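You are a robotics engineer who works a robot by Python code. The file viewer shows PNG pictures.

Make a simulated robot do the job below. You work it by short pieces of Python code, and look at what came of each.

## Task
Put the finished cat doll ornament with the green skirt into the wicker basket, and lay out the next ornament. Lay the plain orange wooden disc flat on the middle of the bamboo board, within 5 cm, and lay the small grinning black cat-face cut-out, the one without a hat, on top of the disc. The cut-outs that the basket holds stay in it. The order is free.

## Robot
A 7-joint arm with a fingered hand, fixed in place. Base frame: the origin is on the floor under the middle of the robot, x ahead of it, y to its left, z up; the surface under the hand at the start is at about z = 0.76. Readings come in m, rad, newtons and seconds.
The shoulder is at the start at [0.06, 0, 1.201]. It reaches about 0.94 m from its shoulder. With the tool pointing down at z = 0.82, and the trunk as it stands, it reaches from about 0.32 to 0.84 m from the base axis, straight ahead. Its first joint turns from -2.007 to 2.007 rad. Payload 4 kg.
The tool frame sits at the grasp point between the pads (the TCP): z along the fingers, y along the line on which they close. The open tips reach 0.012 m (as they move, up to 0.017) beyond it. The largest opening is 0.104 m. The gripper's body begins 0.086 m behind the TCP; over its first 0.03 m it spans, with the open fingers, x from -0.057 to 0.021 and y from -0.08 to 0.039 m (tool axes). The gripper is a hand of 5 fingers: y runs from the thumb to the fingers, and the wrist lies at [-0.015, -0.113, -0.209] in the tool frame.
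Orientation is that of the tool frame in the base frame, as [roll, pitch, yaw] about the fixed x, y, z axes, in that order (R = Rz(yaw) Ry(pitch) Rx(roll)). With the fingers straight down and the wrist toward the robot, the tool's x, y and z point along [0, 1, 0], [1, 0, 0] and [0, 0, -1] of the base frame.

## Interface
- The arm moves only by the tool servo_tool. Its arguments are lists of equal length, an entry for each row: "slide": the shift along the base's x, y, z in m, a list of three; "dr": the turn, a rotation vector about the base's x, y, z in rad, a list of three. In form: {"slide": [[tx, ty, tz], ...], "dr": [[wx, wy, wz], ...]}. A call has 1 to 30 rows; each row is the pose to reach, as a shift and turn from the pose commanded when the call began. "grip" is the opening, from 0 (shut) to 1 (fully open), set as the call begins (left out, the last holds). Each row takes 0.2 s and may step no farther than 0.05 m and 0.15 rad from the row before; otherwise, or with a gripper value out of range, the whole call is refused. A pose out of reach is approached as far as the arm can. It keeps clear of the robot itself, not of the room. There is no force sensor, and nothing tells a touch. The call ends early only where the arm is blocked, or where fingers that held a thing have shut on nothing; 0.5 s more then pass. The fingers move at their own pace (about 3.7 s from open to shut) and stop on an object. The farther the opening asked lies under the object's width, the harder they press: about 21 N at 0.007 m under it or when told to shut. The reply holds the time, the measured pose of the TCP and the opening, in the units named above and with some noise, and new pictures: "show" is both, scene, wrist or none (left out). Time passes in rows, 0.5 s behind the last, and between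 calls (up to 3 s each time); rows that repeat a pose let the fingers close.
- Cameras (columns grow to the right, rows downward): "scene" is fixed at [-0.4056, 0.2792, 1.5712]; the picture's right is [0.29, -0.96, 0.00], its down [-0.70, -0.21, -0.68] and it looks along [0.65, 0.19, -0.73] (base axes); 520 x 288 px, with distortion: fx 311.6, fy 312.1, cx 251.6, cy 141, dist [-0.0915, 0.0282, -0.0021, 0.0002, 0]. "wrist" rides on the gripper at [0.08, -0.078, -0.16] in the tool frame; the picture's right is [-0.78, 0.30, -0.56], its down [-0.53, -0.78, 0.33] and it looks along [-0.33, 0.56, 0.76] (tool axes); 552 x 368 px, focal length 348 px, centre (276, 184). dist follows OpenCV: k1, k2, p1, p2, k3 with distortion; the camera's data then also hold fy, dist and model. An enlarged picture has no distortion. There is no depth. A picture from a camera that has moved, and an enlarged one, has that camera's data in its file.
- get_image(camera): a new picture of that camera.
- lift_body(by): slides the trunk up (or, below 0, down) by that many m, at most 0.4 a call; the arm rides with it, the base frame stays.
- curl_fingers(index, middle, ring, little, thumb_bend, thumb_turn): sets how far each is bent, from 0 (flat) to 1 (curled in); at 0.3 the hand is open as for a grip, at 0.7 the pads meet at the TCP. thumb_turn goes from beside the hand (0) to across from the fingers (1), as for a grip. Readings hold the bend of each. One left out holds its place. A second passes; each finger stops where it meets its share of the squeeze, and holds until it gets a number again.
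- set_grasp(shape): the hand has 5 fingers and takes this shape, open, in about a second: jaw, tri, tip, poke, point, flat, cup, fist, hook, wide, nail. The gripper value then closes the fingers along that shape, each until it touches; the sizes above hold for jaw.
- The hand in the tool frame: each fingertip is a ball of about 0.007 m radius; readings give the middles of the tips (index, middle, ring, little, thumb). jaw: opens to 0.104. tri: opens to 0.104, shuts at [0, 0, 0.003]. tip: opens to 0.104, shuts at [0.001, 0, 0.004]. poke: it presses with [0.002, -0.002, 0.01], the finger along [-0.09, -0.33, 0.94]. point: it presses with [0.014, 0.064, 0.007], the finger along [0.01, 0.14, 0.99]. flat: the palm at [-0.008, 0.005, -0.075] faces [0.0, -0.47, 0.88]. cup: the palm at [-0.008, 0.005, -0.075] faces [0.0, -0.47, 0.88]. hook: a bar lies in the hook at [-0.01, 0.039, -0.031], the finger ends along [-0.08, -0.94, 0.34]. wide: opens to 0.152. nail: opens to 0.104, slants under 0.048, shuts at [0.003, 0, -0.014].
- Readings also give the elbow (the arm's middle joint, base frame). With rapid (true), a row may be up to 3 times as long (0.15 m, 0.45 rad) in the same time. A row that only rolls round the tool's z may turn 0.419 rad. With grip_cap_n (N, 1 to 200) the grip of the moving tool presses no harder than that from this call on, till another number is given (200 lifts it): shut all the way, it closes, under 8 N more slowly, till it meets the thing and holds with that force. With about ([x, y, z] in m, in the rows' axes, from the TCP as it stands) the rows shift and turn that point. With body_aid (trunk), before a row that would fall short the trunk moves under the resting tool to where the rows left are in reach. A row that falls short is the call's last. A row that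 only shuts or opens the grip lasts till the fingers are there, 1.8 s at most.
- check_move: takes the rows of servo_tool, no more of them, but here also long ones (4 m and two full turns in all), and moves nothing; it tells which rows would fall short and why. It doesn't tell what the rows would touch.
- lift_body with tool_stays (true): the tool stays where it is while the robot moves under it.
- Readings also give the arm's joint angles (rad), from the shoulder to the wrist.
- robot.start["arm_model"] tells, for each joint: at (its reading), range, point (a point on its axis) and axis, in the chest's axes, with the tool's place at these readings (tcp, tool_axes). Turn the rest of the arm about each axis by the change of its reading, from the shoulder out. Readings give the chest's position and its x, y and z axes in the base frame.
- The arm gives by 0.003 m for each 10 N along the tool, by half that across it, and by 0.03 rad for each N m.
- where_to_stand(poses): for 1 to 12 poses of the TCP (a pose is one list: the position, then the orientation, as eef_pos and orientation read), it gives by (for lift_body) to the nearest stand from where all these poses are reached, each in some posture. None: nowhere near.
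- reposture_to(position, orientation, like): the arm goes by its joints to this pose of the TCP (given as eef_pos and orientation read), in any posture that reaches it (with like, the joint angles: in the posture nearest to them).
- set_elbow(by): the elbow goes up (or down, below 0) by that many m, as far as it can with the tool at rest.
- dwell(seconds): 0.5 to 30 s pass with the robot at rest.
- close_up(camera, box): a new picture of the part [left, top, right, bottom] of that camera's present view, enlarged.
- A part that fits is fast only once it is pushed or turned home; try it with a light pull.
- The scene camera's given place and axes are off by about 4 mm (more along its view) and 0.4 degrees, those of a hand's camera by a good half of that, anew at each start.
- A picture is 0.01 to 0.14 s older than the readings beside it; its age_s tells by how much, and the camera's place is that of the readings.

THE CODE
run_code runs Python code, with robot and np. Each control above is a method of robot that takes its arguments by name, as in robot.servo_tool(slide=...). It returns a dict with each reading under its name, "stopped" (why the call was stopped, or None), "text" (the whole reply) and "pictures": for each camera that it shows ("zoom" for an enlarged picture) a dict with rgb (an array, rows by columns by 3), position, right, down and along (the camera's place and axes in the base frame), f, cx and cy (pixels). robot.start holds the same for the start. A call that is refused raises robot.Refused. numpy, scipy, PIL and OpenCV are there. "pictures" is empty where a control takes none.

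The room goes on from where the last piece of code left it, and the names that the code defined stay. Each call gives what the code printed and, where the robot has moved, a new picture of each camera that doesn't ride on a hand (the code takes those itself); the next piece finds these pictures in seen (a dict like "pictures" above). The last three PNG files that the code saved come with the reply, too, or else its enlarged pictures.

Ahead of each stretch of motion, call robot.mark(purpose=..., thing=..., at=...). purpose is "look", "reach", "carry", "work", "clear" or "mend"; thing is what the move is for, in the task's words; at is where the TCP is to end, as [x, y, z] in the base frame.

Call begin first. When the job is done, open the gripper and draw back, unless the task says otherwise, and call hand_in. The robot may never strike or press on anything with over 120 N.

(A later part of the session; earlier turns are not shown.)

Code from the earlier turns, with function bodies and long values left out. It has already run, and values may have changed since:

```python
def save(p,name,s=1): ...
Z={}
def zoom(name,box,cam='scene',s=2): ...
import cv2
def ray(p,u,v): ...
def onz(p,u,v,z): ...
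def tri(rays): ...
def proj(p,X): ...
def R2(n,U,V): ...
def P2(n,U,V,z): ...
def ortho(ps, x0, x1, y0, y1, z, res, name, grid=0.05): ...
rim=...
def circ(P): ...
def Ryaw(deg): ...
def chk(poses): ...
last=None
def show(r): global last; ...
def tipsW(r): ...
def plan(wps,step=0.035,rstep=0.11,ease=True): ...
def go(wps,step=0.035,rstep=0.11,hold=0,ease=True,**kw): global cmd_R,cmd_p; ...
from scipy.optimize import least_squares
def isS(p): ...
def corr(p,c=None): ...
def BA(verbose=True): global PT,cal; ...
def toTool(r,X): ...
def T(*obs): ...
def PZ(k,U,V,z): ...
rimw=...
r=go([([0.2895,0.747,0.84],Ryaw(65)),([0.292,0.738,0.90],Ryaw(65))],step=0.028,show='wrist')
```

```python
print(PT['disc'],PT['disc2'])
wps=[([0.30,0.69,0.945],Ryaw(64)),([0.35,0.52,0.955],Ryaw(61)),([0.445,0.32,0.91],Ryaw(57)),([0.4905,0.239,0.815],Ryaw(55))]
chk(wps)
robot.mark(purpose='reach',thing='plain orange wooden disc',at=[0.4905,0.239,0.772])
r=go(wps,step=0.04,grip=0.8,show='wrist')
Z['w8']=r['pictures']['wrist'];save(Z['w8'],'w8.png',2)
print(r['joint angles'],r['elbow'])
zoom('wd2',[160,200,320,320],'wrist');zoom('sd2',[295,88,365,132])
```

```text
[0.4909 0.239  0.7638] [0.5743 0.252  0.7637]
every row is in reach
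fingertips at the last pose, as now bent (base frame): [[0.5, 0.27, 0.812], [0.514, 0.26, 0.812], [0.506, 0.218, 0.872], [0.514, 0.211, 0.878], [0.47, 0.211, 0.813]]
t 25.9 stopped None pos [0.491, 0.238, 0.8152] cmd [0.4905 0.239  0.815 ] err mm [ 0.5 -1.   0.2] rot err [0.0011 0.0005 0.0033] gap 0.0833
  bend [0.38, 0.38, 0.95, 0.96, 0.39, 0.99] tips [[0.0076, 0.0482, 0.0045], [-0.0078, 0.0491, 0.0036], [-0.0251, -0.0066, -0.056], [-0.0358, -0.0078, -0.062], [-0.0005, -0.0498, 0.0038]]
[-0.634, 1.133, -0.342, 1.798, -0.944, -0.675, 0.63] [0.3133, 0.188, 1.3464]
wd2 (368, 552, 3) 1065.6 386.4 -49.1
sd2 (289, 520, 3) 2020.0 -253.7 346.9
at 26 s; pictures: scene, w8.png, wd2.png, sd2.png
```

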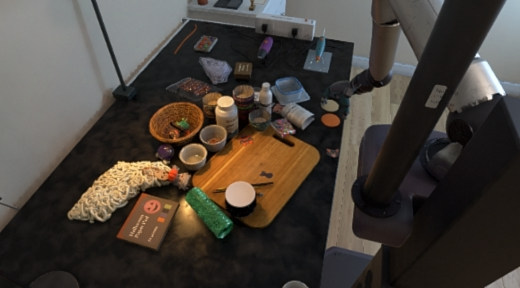

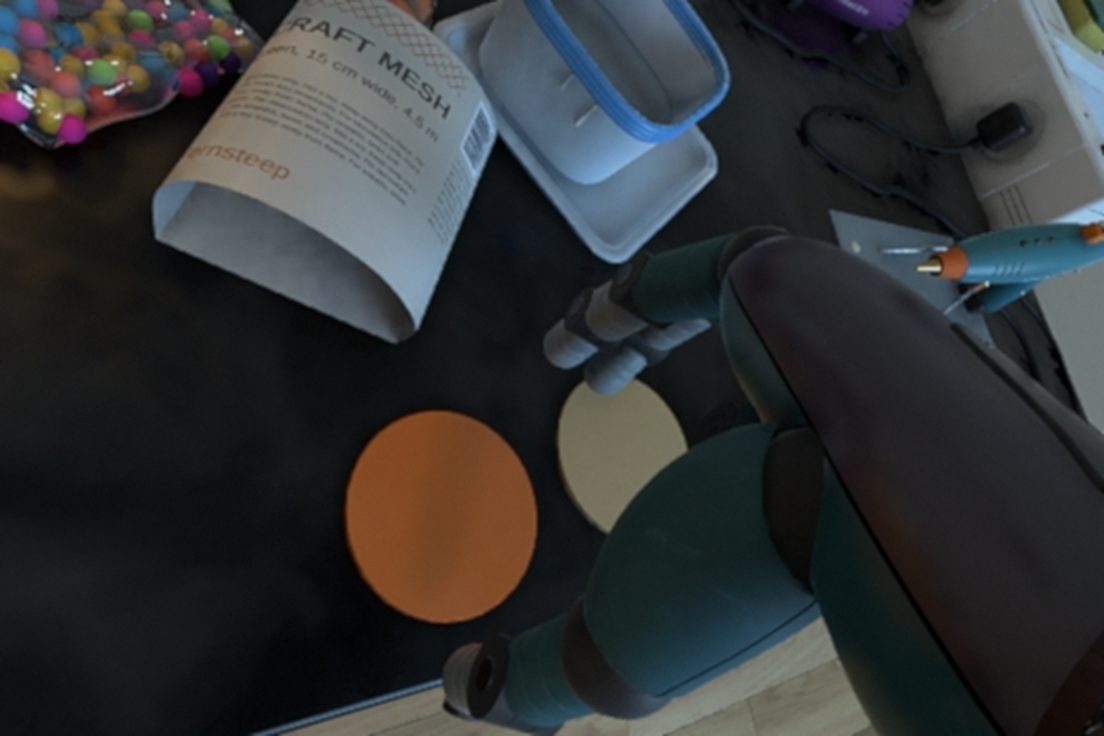

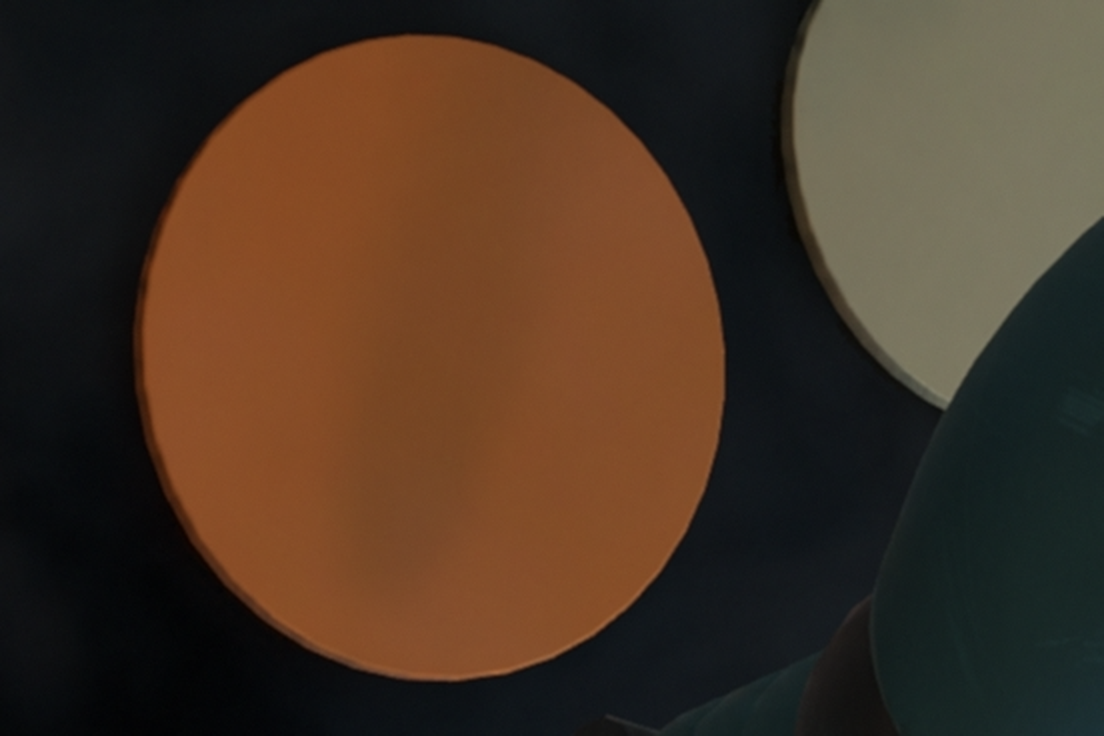

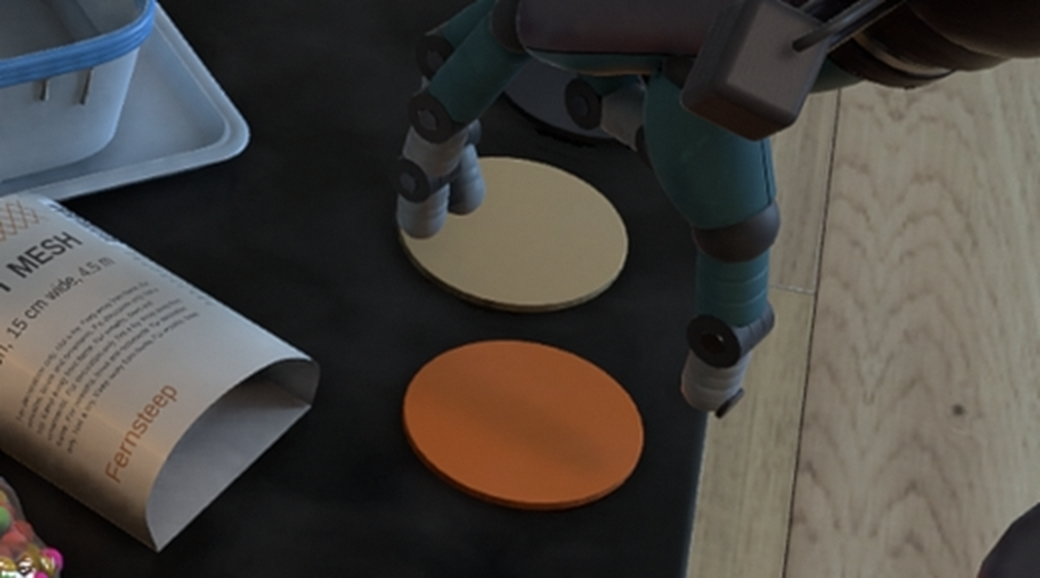

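```python
def orange(k):
    im=Z[k]['rgb'].astype(float);im=cv2.resize(im,None,fx=2,fy=2,interpolation=cv2.INTER_CUBIC)
    m=((im[...,0]-im[...,2]>55)&(im[...,0]>1.45*im[...,1])&(im[...,0]>105)).astype(np.uint8)
    c=max(cv2.findContours(m,cv2.RETR_EXTERNAL,cv2.CHAIN_APPROX_NONE)[0],key=cv2.contourArea)[:,0]+.5
    return c[::10]
for z in (0.761,0.763,0.765,0.767):
    print(z,[circ([PZ(k,*q,z) for q in orange(k)])[:2] for k in ('wd2','wdisc','sdisc')])
print(tipsW(last),proj(corr(Z['sd2']),tipsW(last))*2,proj(corr(Z['w8']),tipsW(last))*2)
print('edge',PZ('w8',440,680,0.76),PZ('w8',255,732,0.76),PZ('w8',440,687,0.76))
zoom('sd3',[318,98,350,130])
```

```text
0.761 [(array([0.492, 0.242]), np.float64(0.03461472275373002)), (array([0.4925, 0.2373]), np.float64(0.03413066420082987)), (array([0.4944, 0.2388]), np.float64(0.03400017700374014))]
0.763 [(array([0.491 , 0.2418]), np.float64(0.03428906408844364)), (array([0.4917, 0.2383]), np.float64(0.033985297491898075)), (array([0.4922, 0.2389]), np.float64(0.03391633420367085))]
0.765 [(array([0.49  , 0.2416]), np.float64(0.03396340542315226)), (array([0.4909, 0.2393]), np.float64(0.033839930782969874)), (array([0.4899, 0.239 ]), np.float64(0.03383249140359744))]
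0.767 [(array([0.4889, 0.2414]), np.float64(0.033637746757864594)), (array([0.49  , 0.2403]), np.float64(0.03369456407404171)), (array([0.4877, 0.2391]), np.float64(0.03374864860352511))]
[[0.5123 0.2819 0.8107]
 [0.5254 0.2739 0.8116]
 [0.5079 0.2182 0.8712]
 [0.516  0.2111 0.8772]
 [0.463  0.1968 0.8114]] [[411.5858 223.6701]
 [446.5149 197.7502]
 [681.1497 107.989 ]
 [715.3072  77.1782]
 [697.8921 393.0567]] [[557.5784 349.1254]
 [597.0528 372.3786]
 [754.5303 525.0289]
 [808.8358 548.6358]
 [463.2509 679.9414]]
edge [0.4808 0.1918 0.76  ] [0.4271 0.1924 0.76  ] [0.4804 0.1899 0.76  ]
sd3 (289, 520, 3) 2788.7 -482.8 387.5
at 26 s; pictures: sd3.png
```

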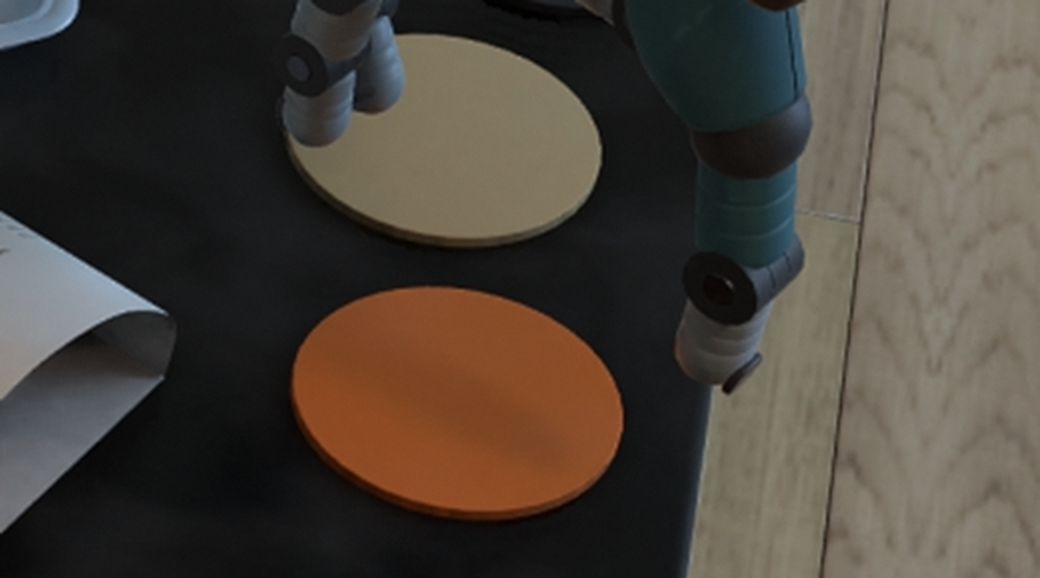

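```python
def bright(k,g=0.6,s=2):
    im=(255*(Z[k]['rgb']/255.)**g).astype(np.uint8);save({'rgb':im},k+'.png',s)
zoom('t1',[312,88,352,121]);bright('t1')
zoom('t2',[210,305,300,368],'wrist');bright('t2')
zoom('t3',[255,135,345,205],'wrist');bright('t3')
```

```text
t1 (289, 520, 3) 2691.5 -440.3 461.5
t2 (368, 552, 3) 2029.8 398.7 -706.8
t3 (368, 552, 3) 1826.8 149.8 257.6
at 26 s; pictures: t1.png, t2.png, t3.png
```

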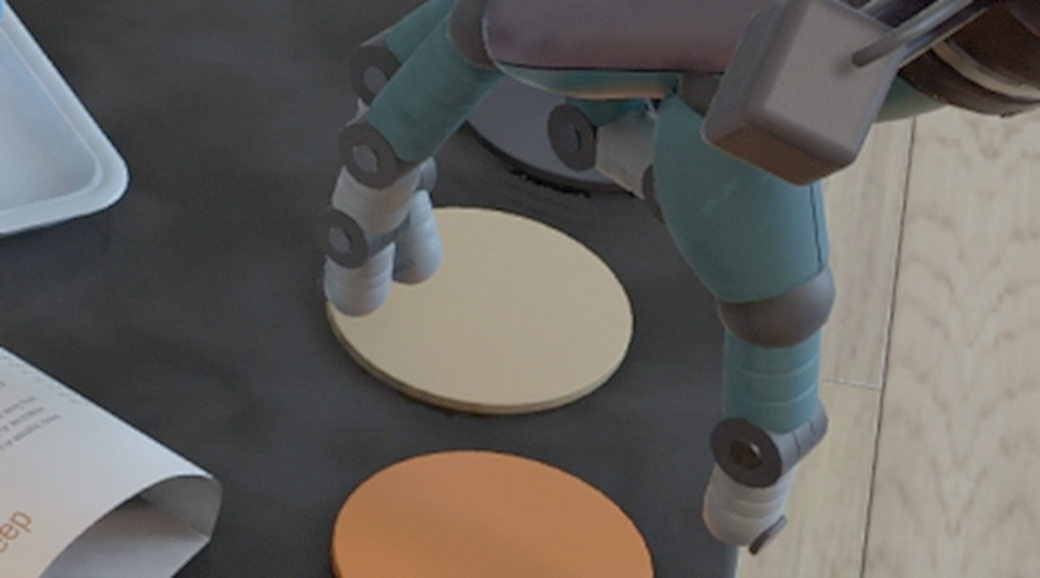

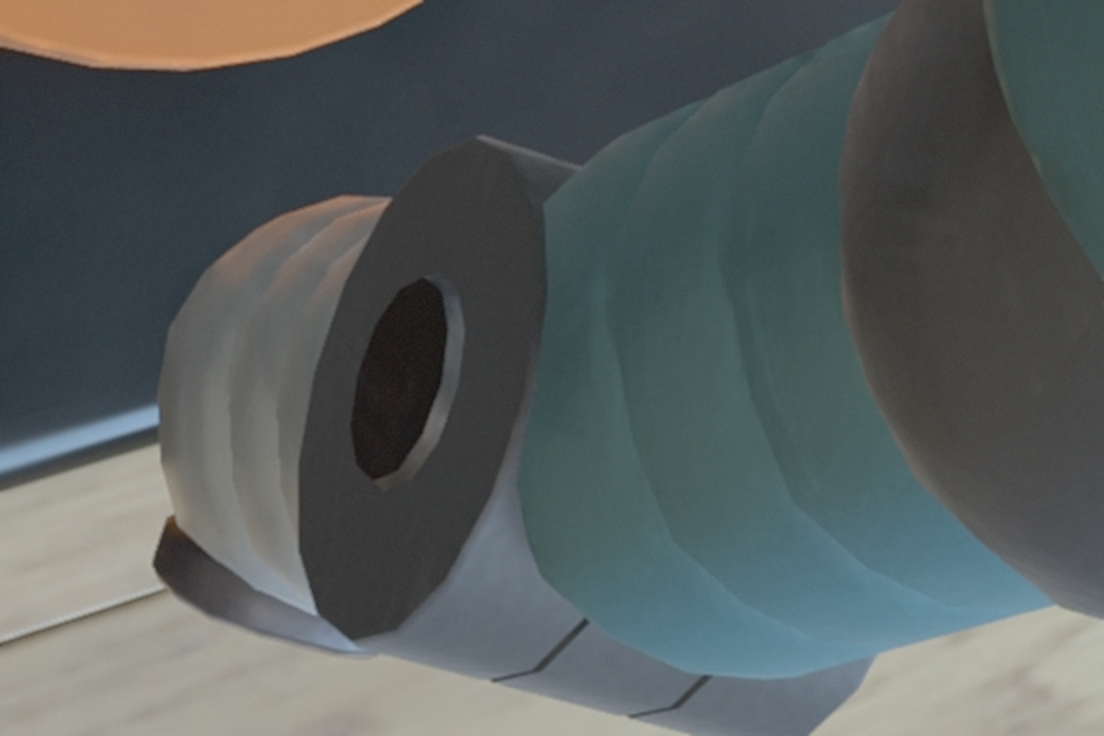

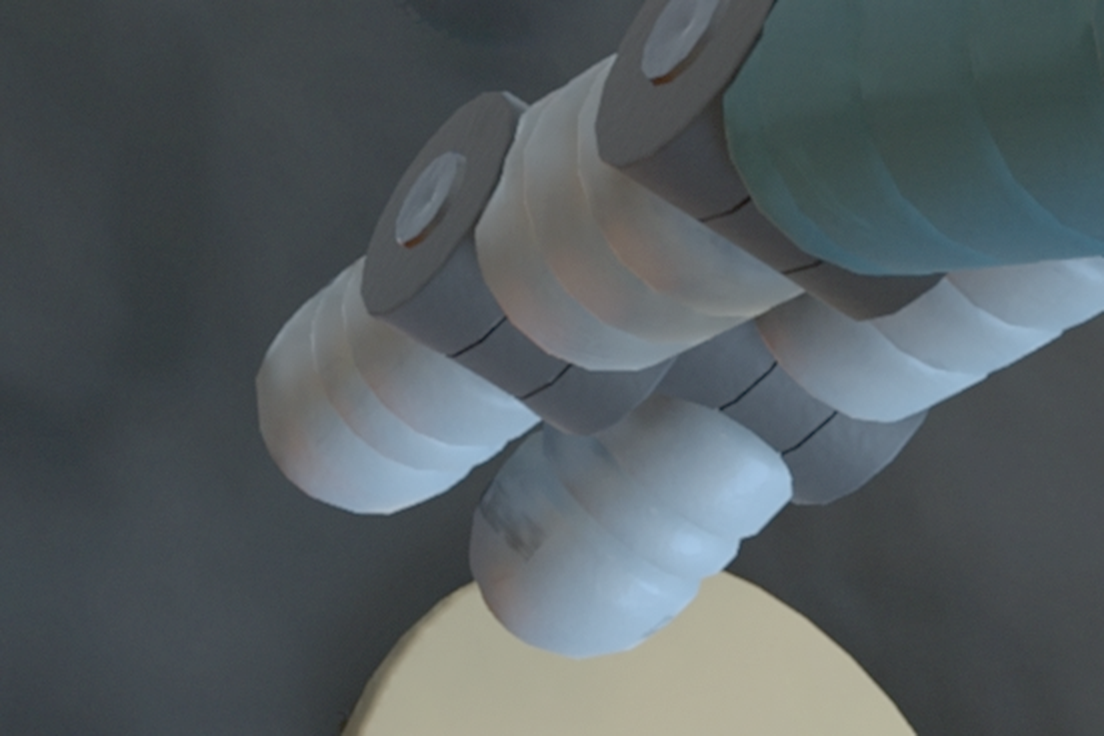

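```python
r=go([([0.4897,0.2423,0.79],Ryaw(55)),([0.4897,0.2423,0.7725],Ryaw(55))],step=0.012,grip=0.75,show='wrist')
Z['w9']=r['pictures']['wrist'];save(Z['w9'],'w9.png',2)
print(tipsW(r))
zoom('sd4',[312,100,352,133]);bright('sd4')
for z in (0.761,0.763,0.765):
    c=orange('w9');c=c[(c[:,0]<540)&(c[:,1]<560)];print(z,circ([PZ('w9',*q,z) for q in c]))
```

```text
t 27.5 stopped None pos [0.4903, 0.2429, 0.7748] cmd [0.4897 0.2423 0.7725] err mm [0.6 0.6 2.3] rot err [ 0.0016 -0.0023  0.0003] gap 0.0799
  bend [0.39, 0.4, 0.95, 0.96, 0.39, 0.99] tips [[0.0098, 0.0463, 0.0047], [-0.009, 0.0459, 0.004], [-0.024, -0.0073, -0.0551], [-0.0369, -0.0075, -0.0614], [0.0003, -0.0466, 0.0025]]
[[0.5088 0.2865 0.7702]
 [0.524  0.2754 0.7709]
 [0.5057 0.2231 0.8299]
 [0.5161 0.2155 0.8362]
 [0.4633 0.2049 0.7722]]
sd4 (289, 520, 3) 2706.0 -443.6 358.1
0.761 (array([0.4914, 0.2436]), np.float64(0.0326368833989318), np.float64(0.0006518273253587281))
0.763 (array([0.4901, 0.2434]), np.float64(0.03225933027702209), np.float64(0.0006442867940333632))
0.765 (array([0.4889, 0.2431]), np.float64(0.031881777155124066), np.float64(0.0006367462627080791))
at 28 s; pictures: scene, w9.png, sd4.png
```

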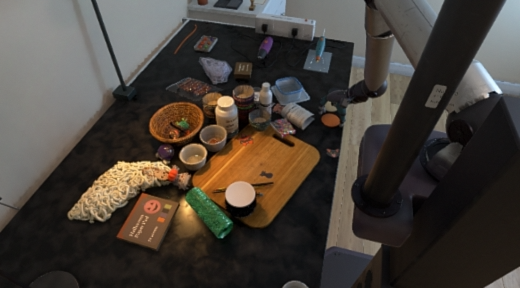

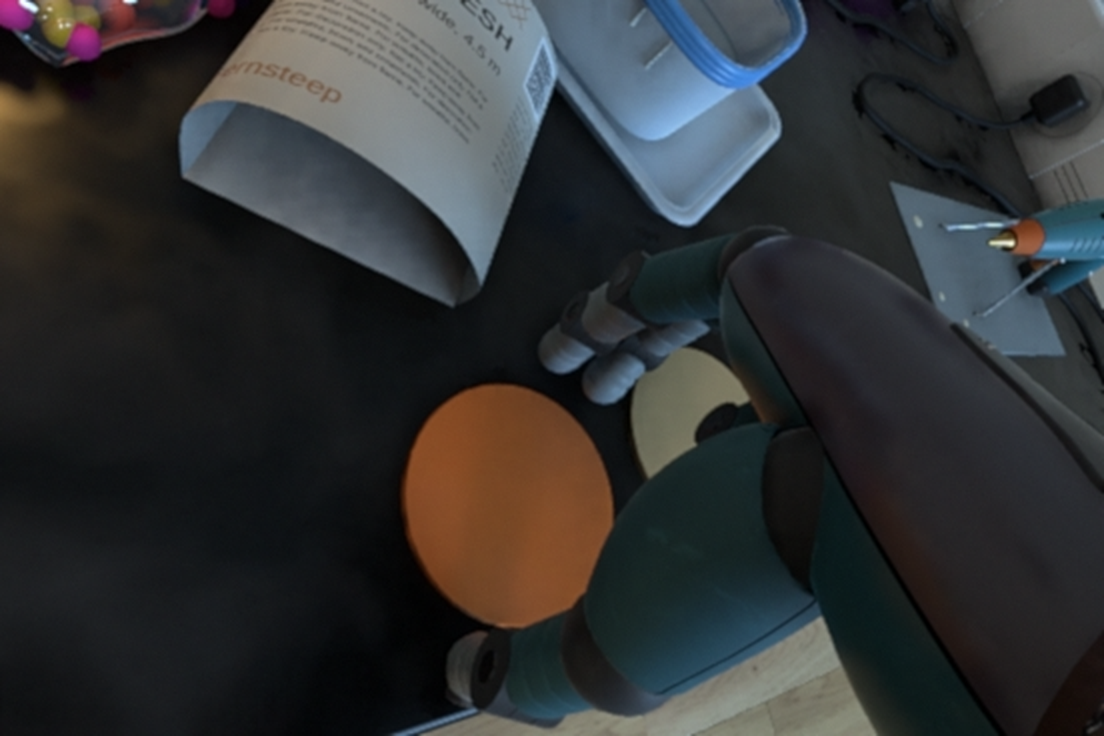

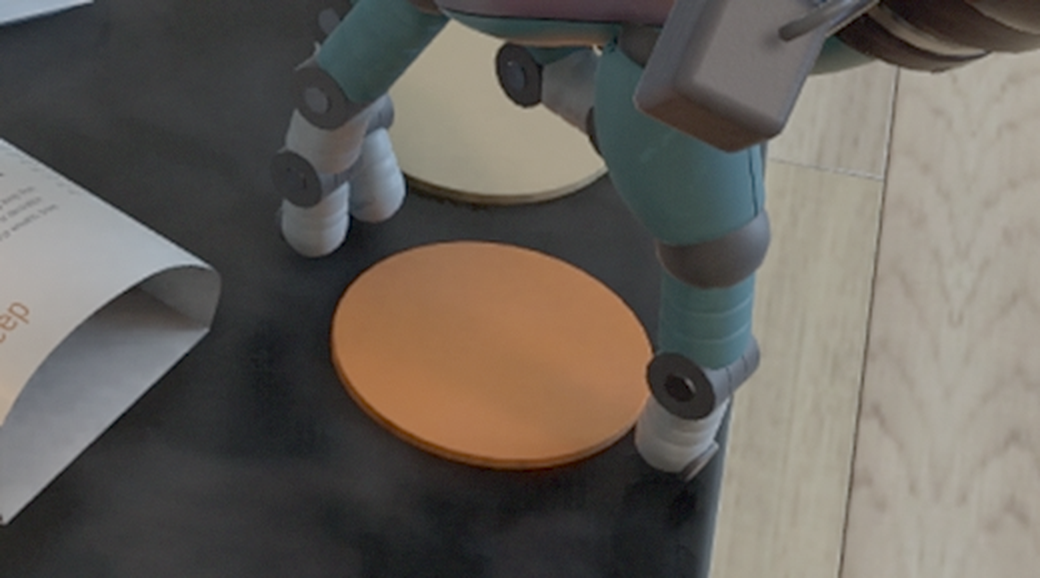

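```python
rr=robot.close_up(camera='wrist',box=[180,150,340,330]);Z['wd3']=rr['pictures']['zoom'];bright('wd3')
print(rr['text'])
c=orange('wd3')
from scipy.spatial import ConvexHull
def rfit(k,z,c):
    P=np.array([PZ(k,*q,z) for q in c])[:,:2];c0,r0,_=circ(P)
    so=least_squares(lambda x:np.linalg.norm(P-x[:2],axis=1)-x[2],np.r_[c0,r0],loss='cauchy',f_scale=0.0002);return so.x,np.median(abs(so.fun))
for z in (0.759,0.761,0.763,0.765): print(z,rfit('wd3',z,c),rfit('wd2',z,orange('wd2')))
print(T(('w9',181,176),('sd4',3,524)),T(('w9',181,176),('w8',156,238)),T(('w9',452,307),('w8',397,343),('sd4',209,328)))
print('idx',T(('w9',560,351),('sd4',314,224)),'mid',T(('w9',604,382),('sd4',374,191)),'th',T(('w9',480,666),('sd4',673,436)))
```

```text
2.04 times; it has an f, cx and cy of its own
0.759 (array([0.4947, 0.2426, 0.0353]), np.float64(0.00011684147725164393)) (array([0.4931, 0.2423, 0.0349]), np.float64(4.303864947144409e-05))
0.761 (array([0.4934, 0.2423, 0.0349]), np.float64(0.00011484633885972331)) (array([0.492 , 0.242 , 0.0346]), np.float64(4.2673378747387636e-05))
0.763 (array([0.4921, 0.2421, 0.0345]), np.float64(0.00011285552558788076)) (array([0.491 , 0.2418, 0.0343]), np.float64(4.2307546314263034e-05))
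0.765 (array([0.4908, 0.2419, 0.0341]), np.float64(0.00011086121932043017)) (array([0.49  , 0.2416, 0.034 ]), np.float64(4.194114675620114e-05))
(array([0.4089, 0.3317, 0.7648]), [np.float64(0.000929471288637457), np.float64(0.0009294712886375212)]) (array([0.4088, 0.3303, 0.7685]), [np.float64(3.0781238788963004e-05), np.float64(3.078123878914662e-05)]) (array([0.4792, 0.2997, 0.7663]), [np.float64(0.000419736602710502), np.float64(0.0006352436325225985), np.float64(0.0010189210554546173)])
idx (array([0.5072, 0.2823, 0.7764]), [np.float64(0.0007125475817643711), np.float64(0.0007125475817643007)]) mid (array([0.5195, 0.2714, 0.7786]), [np.float64(0.000987152816969653), np.float64(0.000987152816969559)]) th (array([0.4675, 0.2011, 0.771 ]), [np.float64(0.0011610691365284344), np.float64(0.0011610691365284652)])
at 28 s; pictures: wd3.png
```

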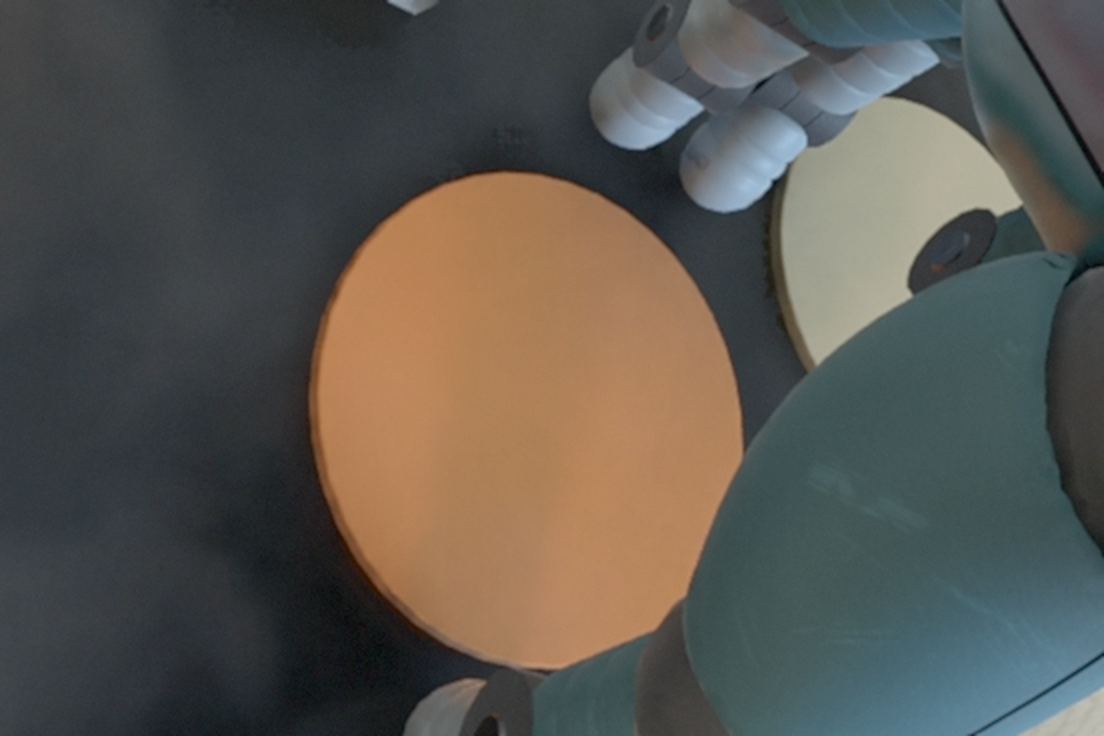

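```python
print(Z['w9']['position'],Z['wd3']['position'])
r=go([([0.4897,0.2418,0.7703],Ryaw(55))],step=0.012)
print(tipsW(r))
rr=robot.close_up(camera='wrist',box=[180,150,340,330]);Z['wd4']=rr['pictures']['zoom'];bright('wd4')
print(Z['wd4']['position'])
for z in (0.763,0.765): print(z,rfit('wd4',z,orange('wd4')))
zoom('sd5',[312,100,352,133]);bright('sd5')
def shift(a,b,box):
    l,t,r_,b_=[int(v/2) for v in box]
    g=lambda k:cv2.resize(cv2.cvtColor(Z[k]['rgb'].astype(np.uint8),cv2.COLOR_RGB2GRAY),None,fx=4,fy=4,interpolation=cv2.INTER_CUBIC)
    A=g(a);B=g(b);m=cv2.matchTemplate(B,A[4*t:4*b_,4*l:4*r_],cv2.TM_CCOEFF_NORMED);_,q,_,p=cv2.minMaxLoc(m);return (p[0]/4-l,p[1]/4-t,round(q,2))
for n,b in dict(idx=(270,145,350,260),mid=(345,120,410,225),th=(635,350,740,480),cam=(630,20,800,150),disc=(325,300,600,475)).items(): print(n,shift('sd4','sd5',b))
print('px per mm z',proj(Z['sd5'],[[.5,.26,.77],[.5,.26,.769]]))
```

```text
[0.3787 0.2219 0.9347] [0.3787 0.2219 0.9347]
t 28.1 stopped None pos [0.489, 0.241, 0.772] cmd [0.4897 0.2418 0.7703] err mm [-0.7 -0.8  1.7] rot err [ 0.0016 -0.0023  0.0043] gap 0.0799
  bend [0.39, 0.4, 0.95, 0.96, 0.39, 0.99] tips [[0.0098, 0.0463, 0.0047], [-0.009, 0.0459, 0.004], [-0.024, -0.0073, -0.0551], [-0.0369, -0.0075, -0.0614], [0.0003, -0.0466, 0.0025]]
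[[0.5074 0.2846 0.7674]
 [0.5226 0.2736 0.7681]
 [0.5044 0.2212 0.8271]
 [0.5149 0.2137 0.8334]
 [0.4622 0.2029 0.7694]]
[0.3785 0.2231 0.9311]
0.763 (array([0.4911, 0.2437, 0.0341]), np.float64(0.00015821551607913403))
0.765 (array([0.4898, 0.2435, 0.0337]), np.float64(0.00015683621742791296))
sd5 (289, 520, 3) 2706.0 -443.6 358.1
idx (0.5, 4.0, 0.99)
mid (0.5, 3.75, 0.97)
th (0.0, 3.75, 0.97)
cam (0.0, 4.75, 1.0)
disc (0.0, 0.0, 1.0)
px per mm z [[196.4117 153.4024]
 [196.0116 155.0951]]
at 28 s; pictures: scene, wd4.png, sd5.png
```

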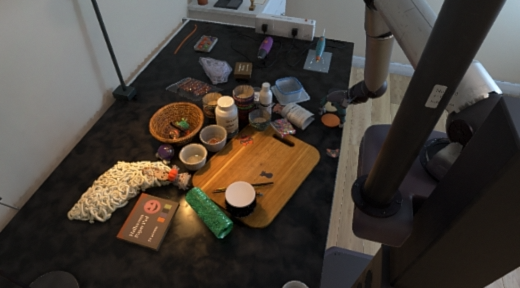

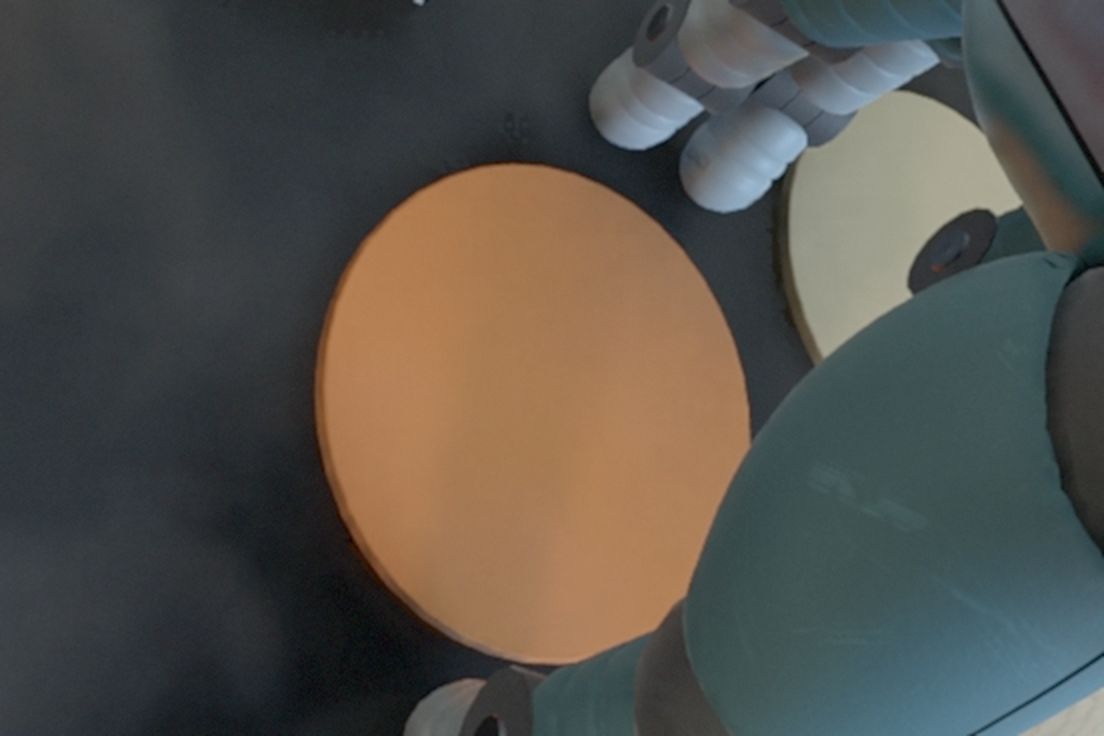

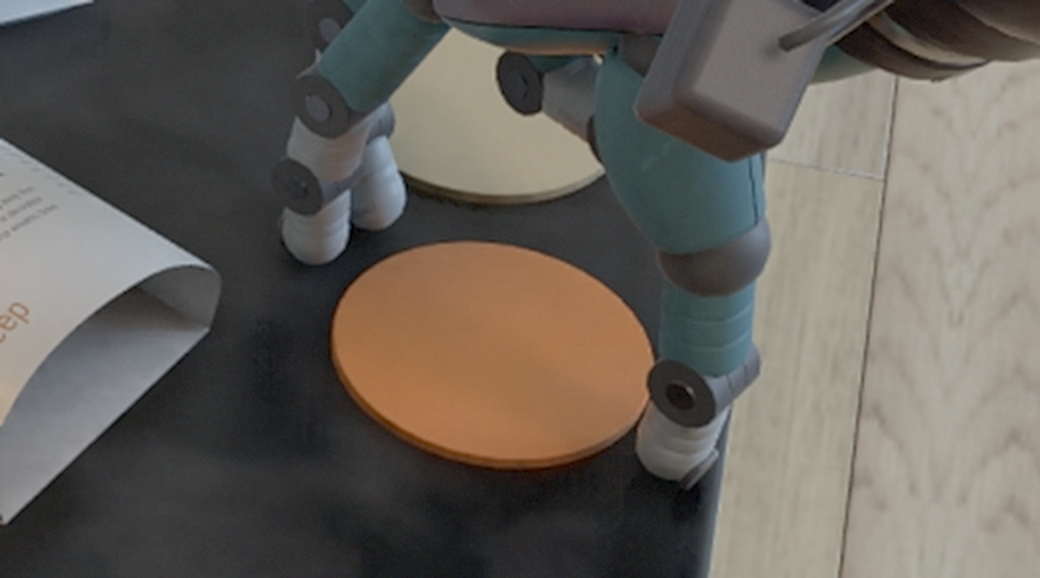

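```python
r=go([([0.4897,0.2416,0.7678],Ryaw(55))],step=0.012)
zoom('sd6',[312,100,352,133]);bright('sd6')
for n,b in dict(idx=(270,145,350,260),mid=(345,120,410,225),th=(635,350,740,480),cam=(630,20,800,150),disc=(325,300,600,475)).items(): print(n,shift('sd4','sd6',b))
zoom('wd5',[180,150,340,330],'wrist');bright('wd5')
for n,b in dict(idx=(585,40,700,155),mid=(675,110,800,215),th=(400,670,540,734),disc=(310,155,620,660)).items(): print(n,shift('wd3','wd4',b),shift('wd4','wd5',b))
```

```text
t 28.5 stopped None pos [0.4891, 0.241, 0.7712] cmd [0.4897 0.2416 0.7678] err mm [-0.6 -0.6  3.4] rot err [ 0.0057 -0.0052  0.0033] gap 0.0796
  bend [0.39, 0.4, 0.95, 0.96, 0.39, 0.99] tips [[0.0098, 0.0463, 0.0047], [-0.009, 0.0459, 0.004], [-0.024, -0.0073, -0.0551], [-0.0369, -0.0075, -0.0614], [0.0003, -0.0466, 0.0025]]
sd6 (289, 520, 3) 2706.0 -443.6 358.1
idx (-0.25, 4.25, 0.99)
mid (0.0, 3.75, 0.97)
th (-0.75, 4.5, 0.98)
cam (-0.5, 7.25, 0.99)
disc (0.0, 0.0, 1.0)
wd5 (368, 552, 3) 710.4 308.7 69.5
idx (0.0, 0.0, 1.0) (0.0, 0.0, 1.0)
mid (0.5, -0.25, 0.97) (0.5, 0.25, 1.0)
th (0.0, 0.0, 1.0) (0.0, 0.0, 1.0)
disc (2.75, -4.0, 1.0) (0.0, 0.75, 1.0)
at 28 s; pictures: scene, sd6.png, wd5.png
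```

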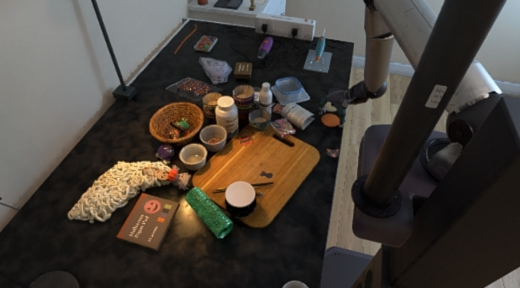

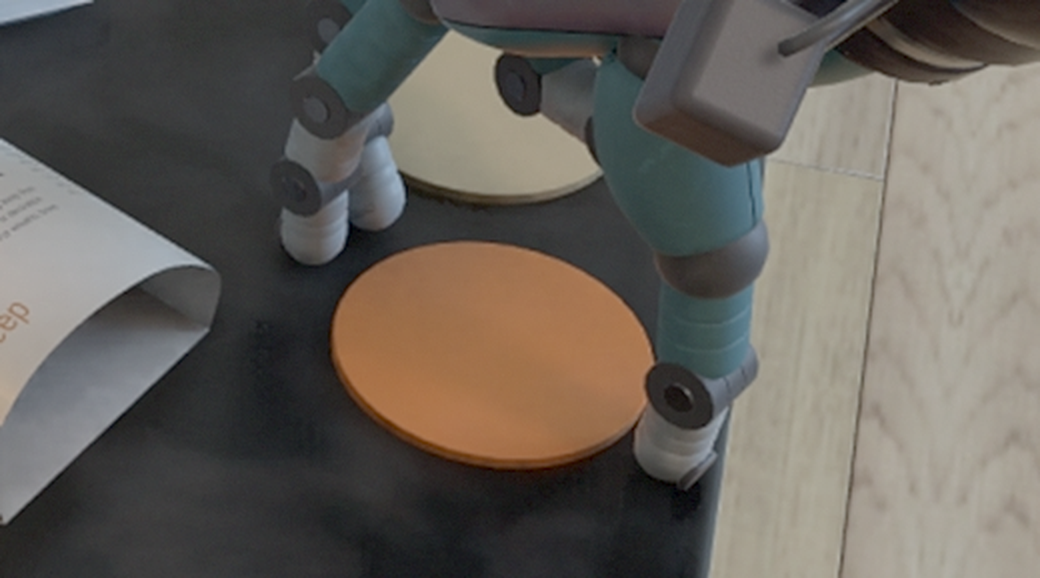

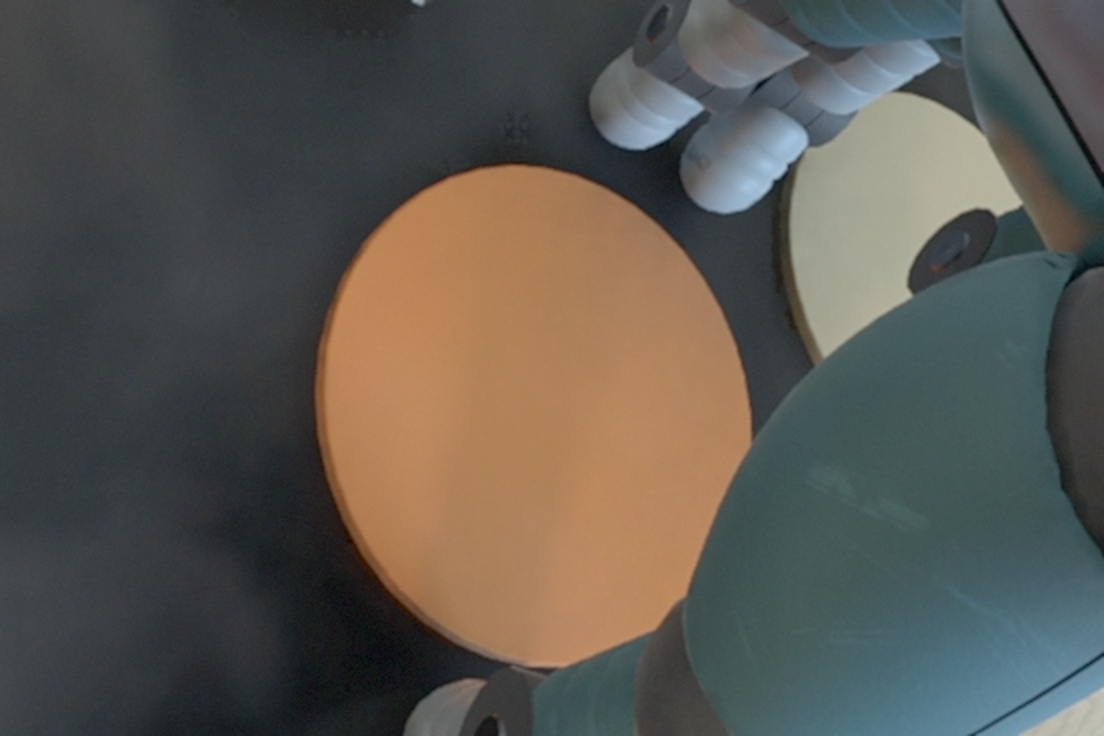

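```python
r=go([([0.4897,0.2416,0.7686],Ryaw(55))],hold=6,grip=0,grip_cap_n=8)
zoom('sd7',[312,100,352,133]);bright('sd7')
zoom('wd6',[180,150,340,330],'wrist');bright('wd6')
```

```text
t 31.5 stopped None pos [0.4883, 0.2404, 0.7724] cmd [0.4897 0.2416 0.7686] err mm [-1.4 -1.2  3.8] rot err [ 0.0046 -0.0032  0.0013] gap 0.0498
  bend [0.52, 0.5, 1.0, 1.0, 0.5, 1.0] tips [[0.0073, 0.0311, 0.0022], [-0.0087, 0.0333, 0.0039], [-0.0247, -0.005, -0.0653], [-0.0374, -0.0054, -0.0703], [-0.0002, -0.0316, 0.0032]]
sd7 (289, 520, 3) 2706.0 -443.6 358.1
wd6 (368, 552, 3) 710.4 308.7 69.5
at 32 s; pictures: scene, sd7.png, wd6.png
```

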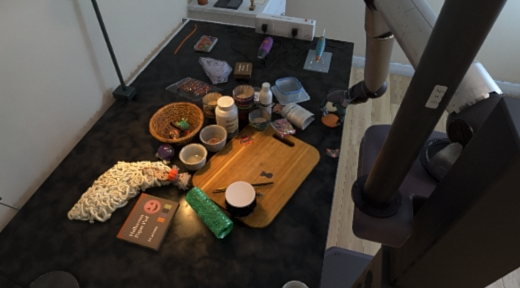

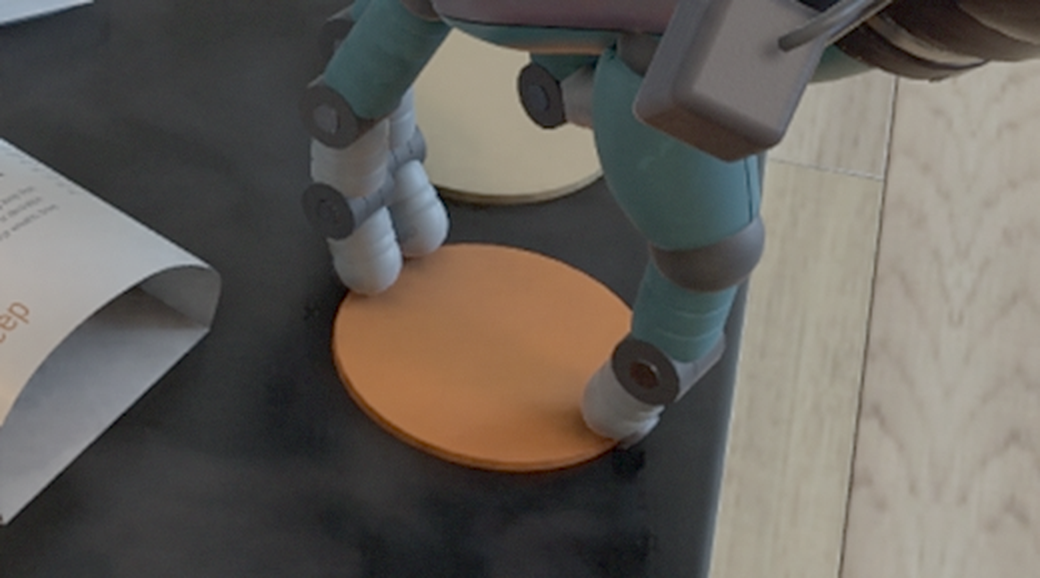

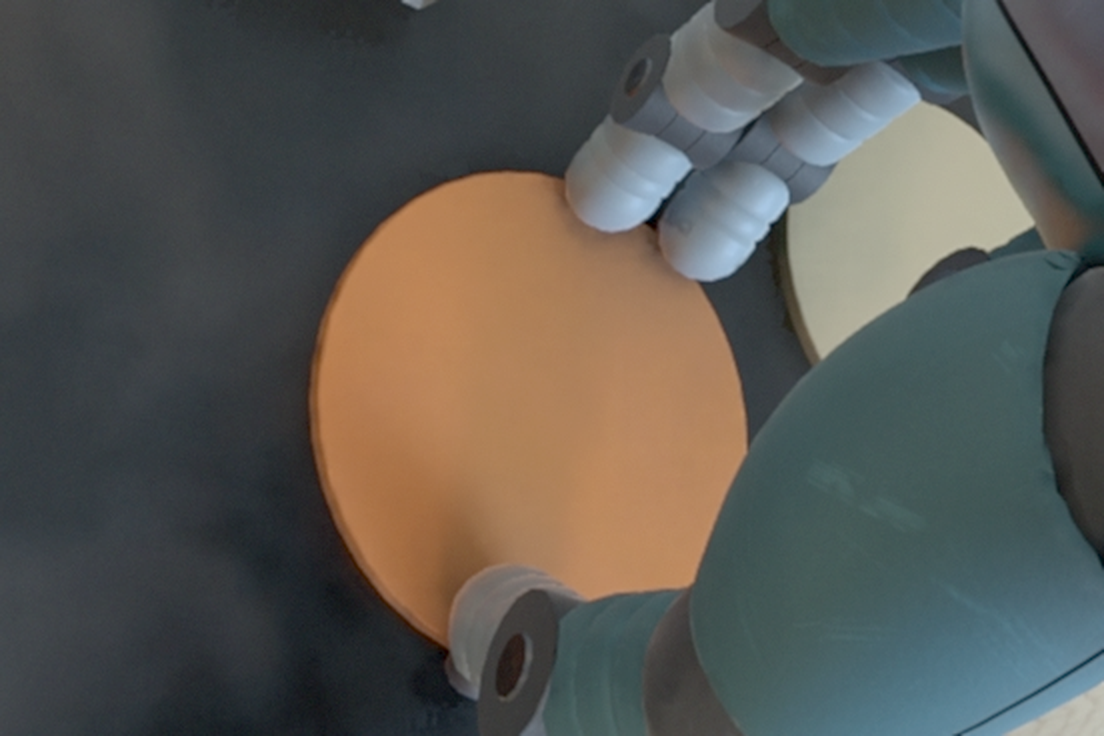

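```python
robot.mark(purpose='carry',thing='plain orange wooden disc',at=[0.218,0.445,0.785])
r=go([([0.4897,0.2416,0.795],Ryaw(55))],step=0.007)
zoom('sd8',[312,96,352,133]);bright('sd8')
zoom('wd7',[180,150,340,330],'wrist');bright('wd7')
```

```text
t 33.1 stopped None pos [0.4891, 0.2408, 0.7953] cmd [0.4897 0.2416 0.795 ] err mm [-0.6 -0.8  0.3] rot err [ 0.0002 -0.0026  0.0013] gap 0.0492
  bend [0.52, 0.5, 1.0, 1.0, 0.5, 1.0] tips [[0.009, 0.0307, 0.0035], [-0.0087, 0.0333, 0.0039], [-0.0264, -0.0052, -0.0649], [-0.0374, -0.0054, -0.0703], [-0.0002, -0.0316, 0.0032]]
sd8 (289, 520, 3) 2413.3 -367.5 350.6
wd7 (368, 552, 3) 710.4 308.7 69.5
at 33 s; pictures: scene, sd8.png, wd7.png
```

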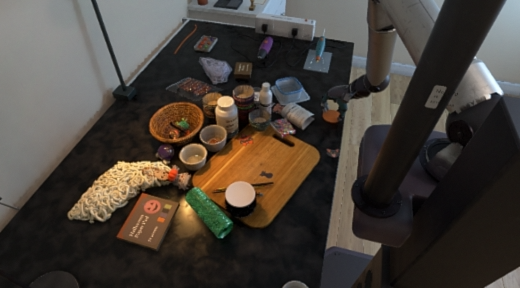

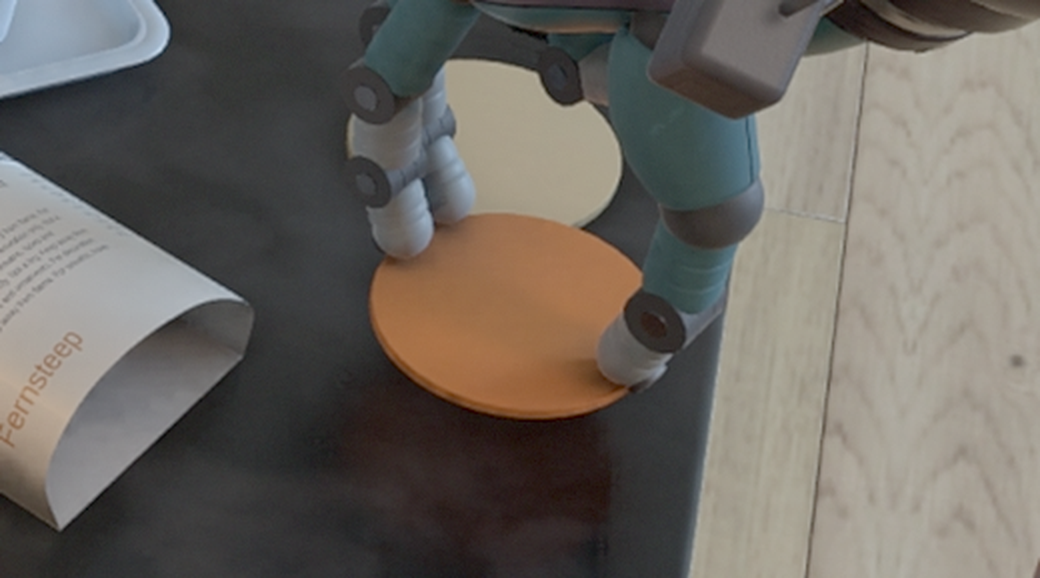

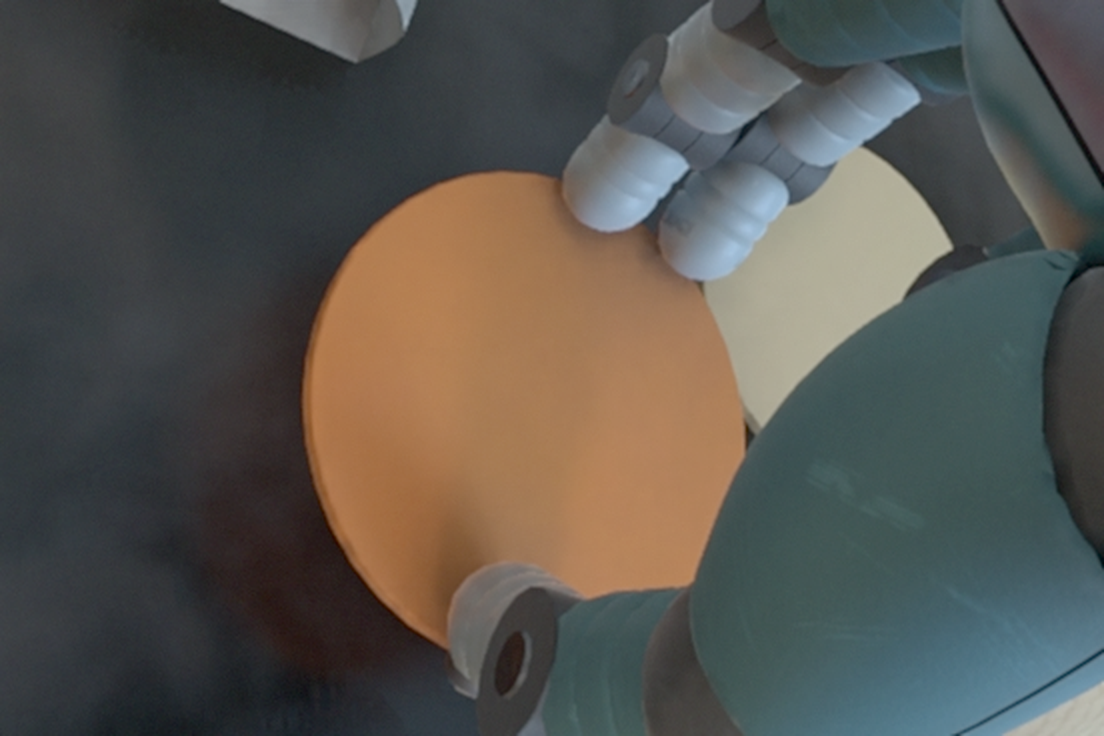

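```python
zoom('board2',[180,115,330,235]);zoom('mid',[225,140,295,190])
def line(pts):
    P=np.array([PZ('board',*q,0.773)[:2] for q in pts]);c=P.mean(0);d=np.linalg.svd(P-c)[2][0];return c,d
L=[line([(245,265),(420,108),(480,52)]),line([(720,112),(790,150)]),line([(812,232),(700,373),(600,503)]),line([(320,409),(470,516)])]
def inter(a,b):
    t=np.linalg.solve(np.c_[a[1],-b[1]],b[0]-a[0]);return a[0]+t[0]*a[1]
C=np.array([inter(L[i],L[(i+1)%4]) for i in range(4)]);BC=C.mean(0);print(C,BC,[l[1] for l in L])
ortho([corr(Z['board2']),corr(Z['mid'])],-0.04,0.42,0.22,0.66,0.773,0.0005,'mb.png',0.02);
```

```text
board2 (289, 520, 3) 740.9 251.6 61.9
mid (289, 520, 3) 1795.9 211.4 5.6
[[ 0.4197  0.5079]
 [ 0.311   0.2407]
 [-0.0311  0.3681]
 [ 0.0732  0.64  ]] [0.1932 0.4392] [array([ 0.9344, -0.3562]), array([-0.3771, -0.9262]), array([-0.9371,  0.3491]), array([-0.358 , -0.9337])]
at 33 s; pictures: board2.png, mid.png, mb.png
```

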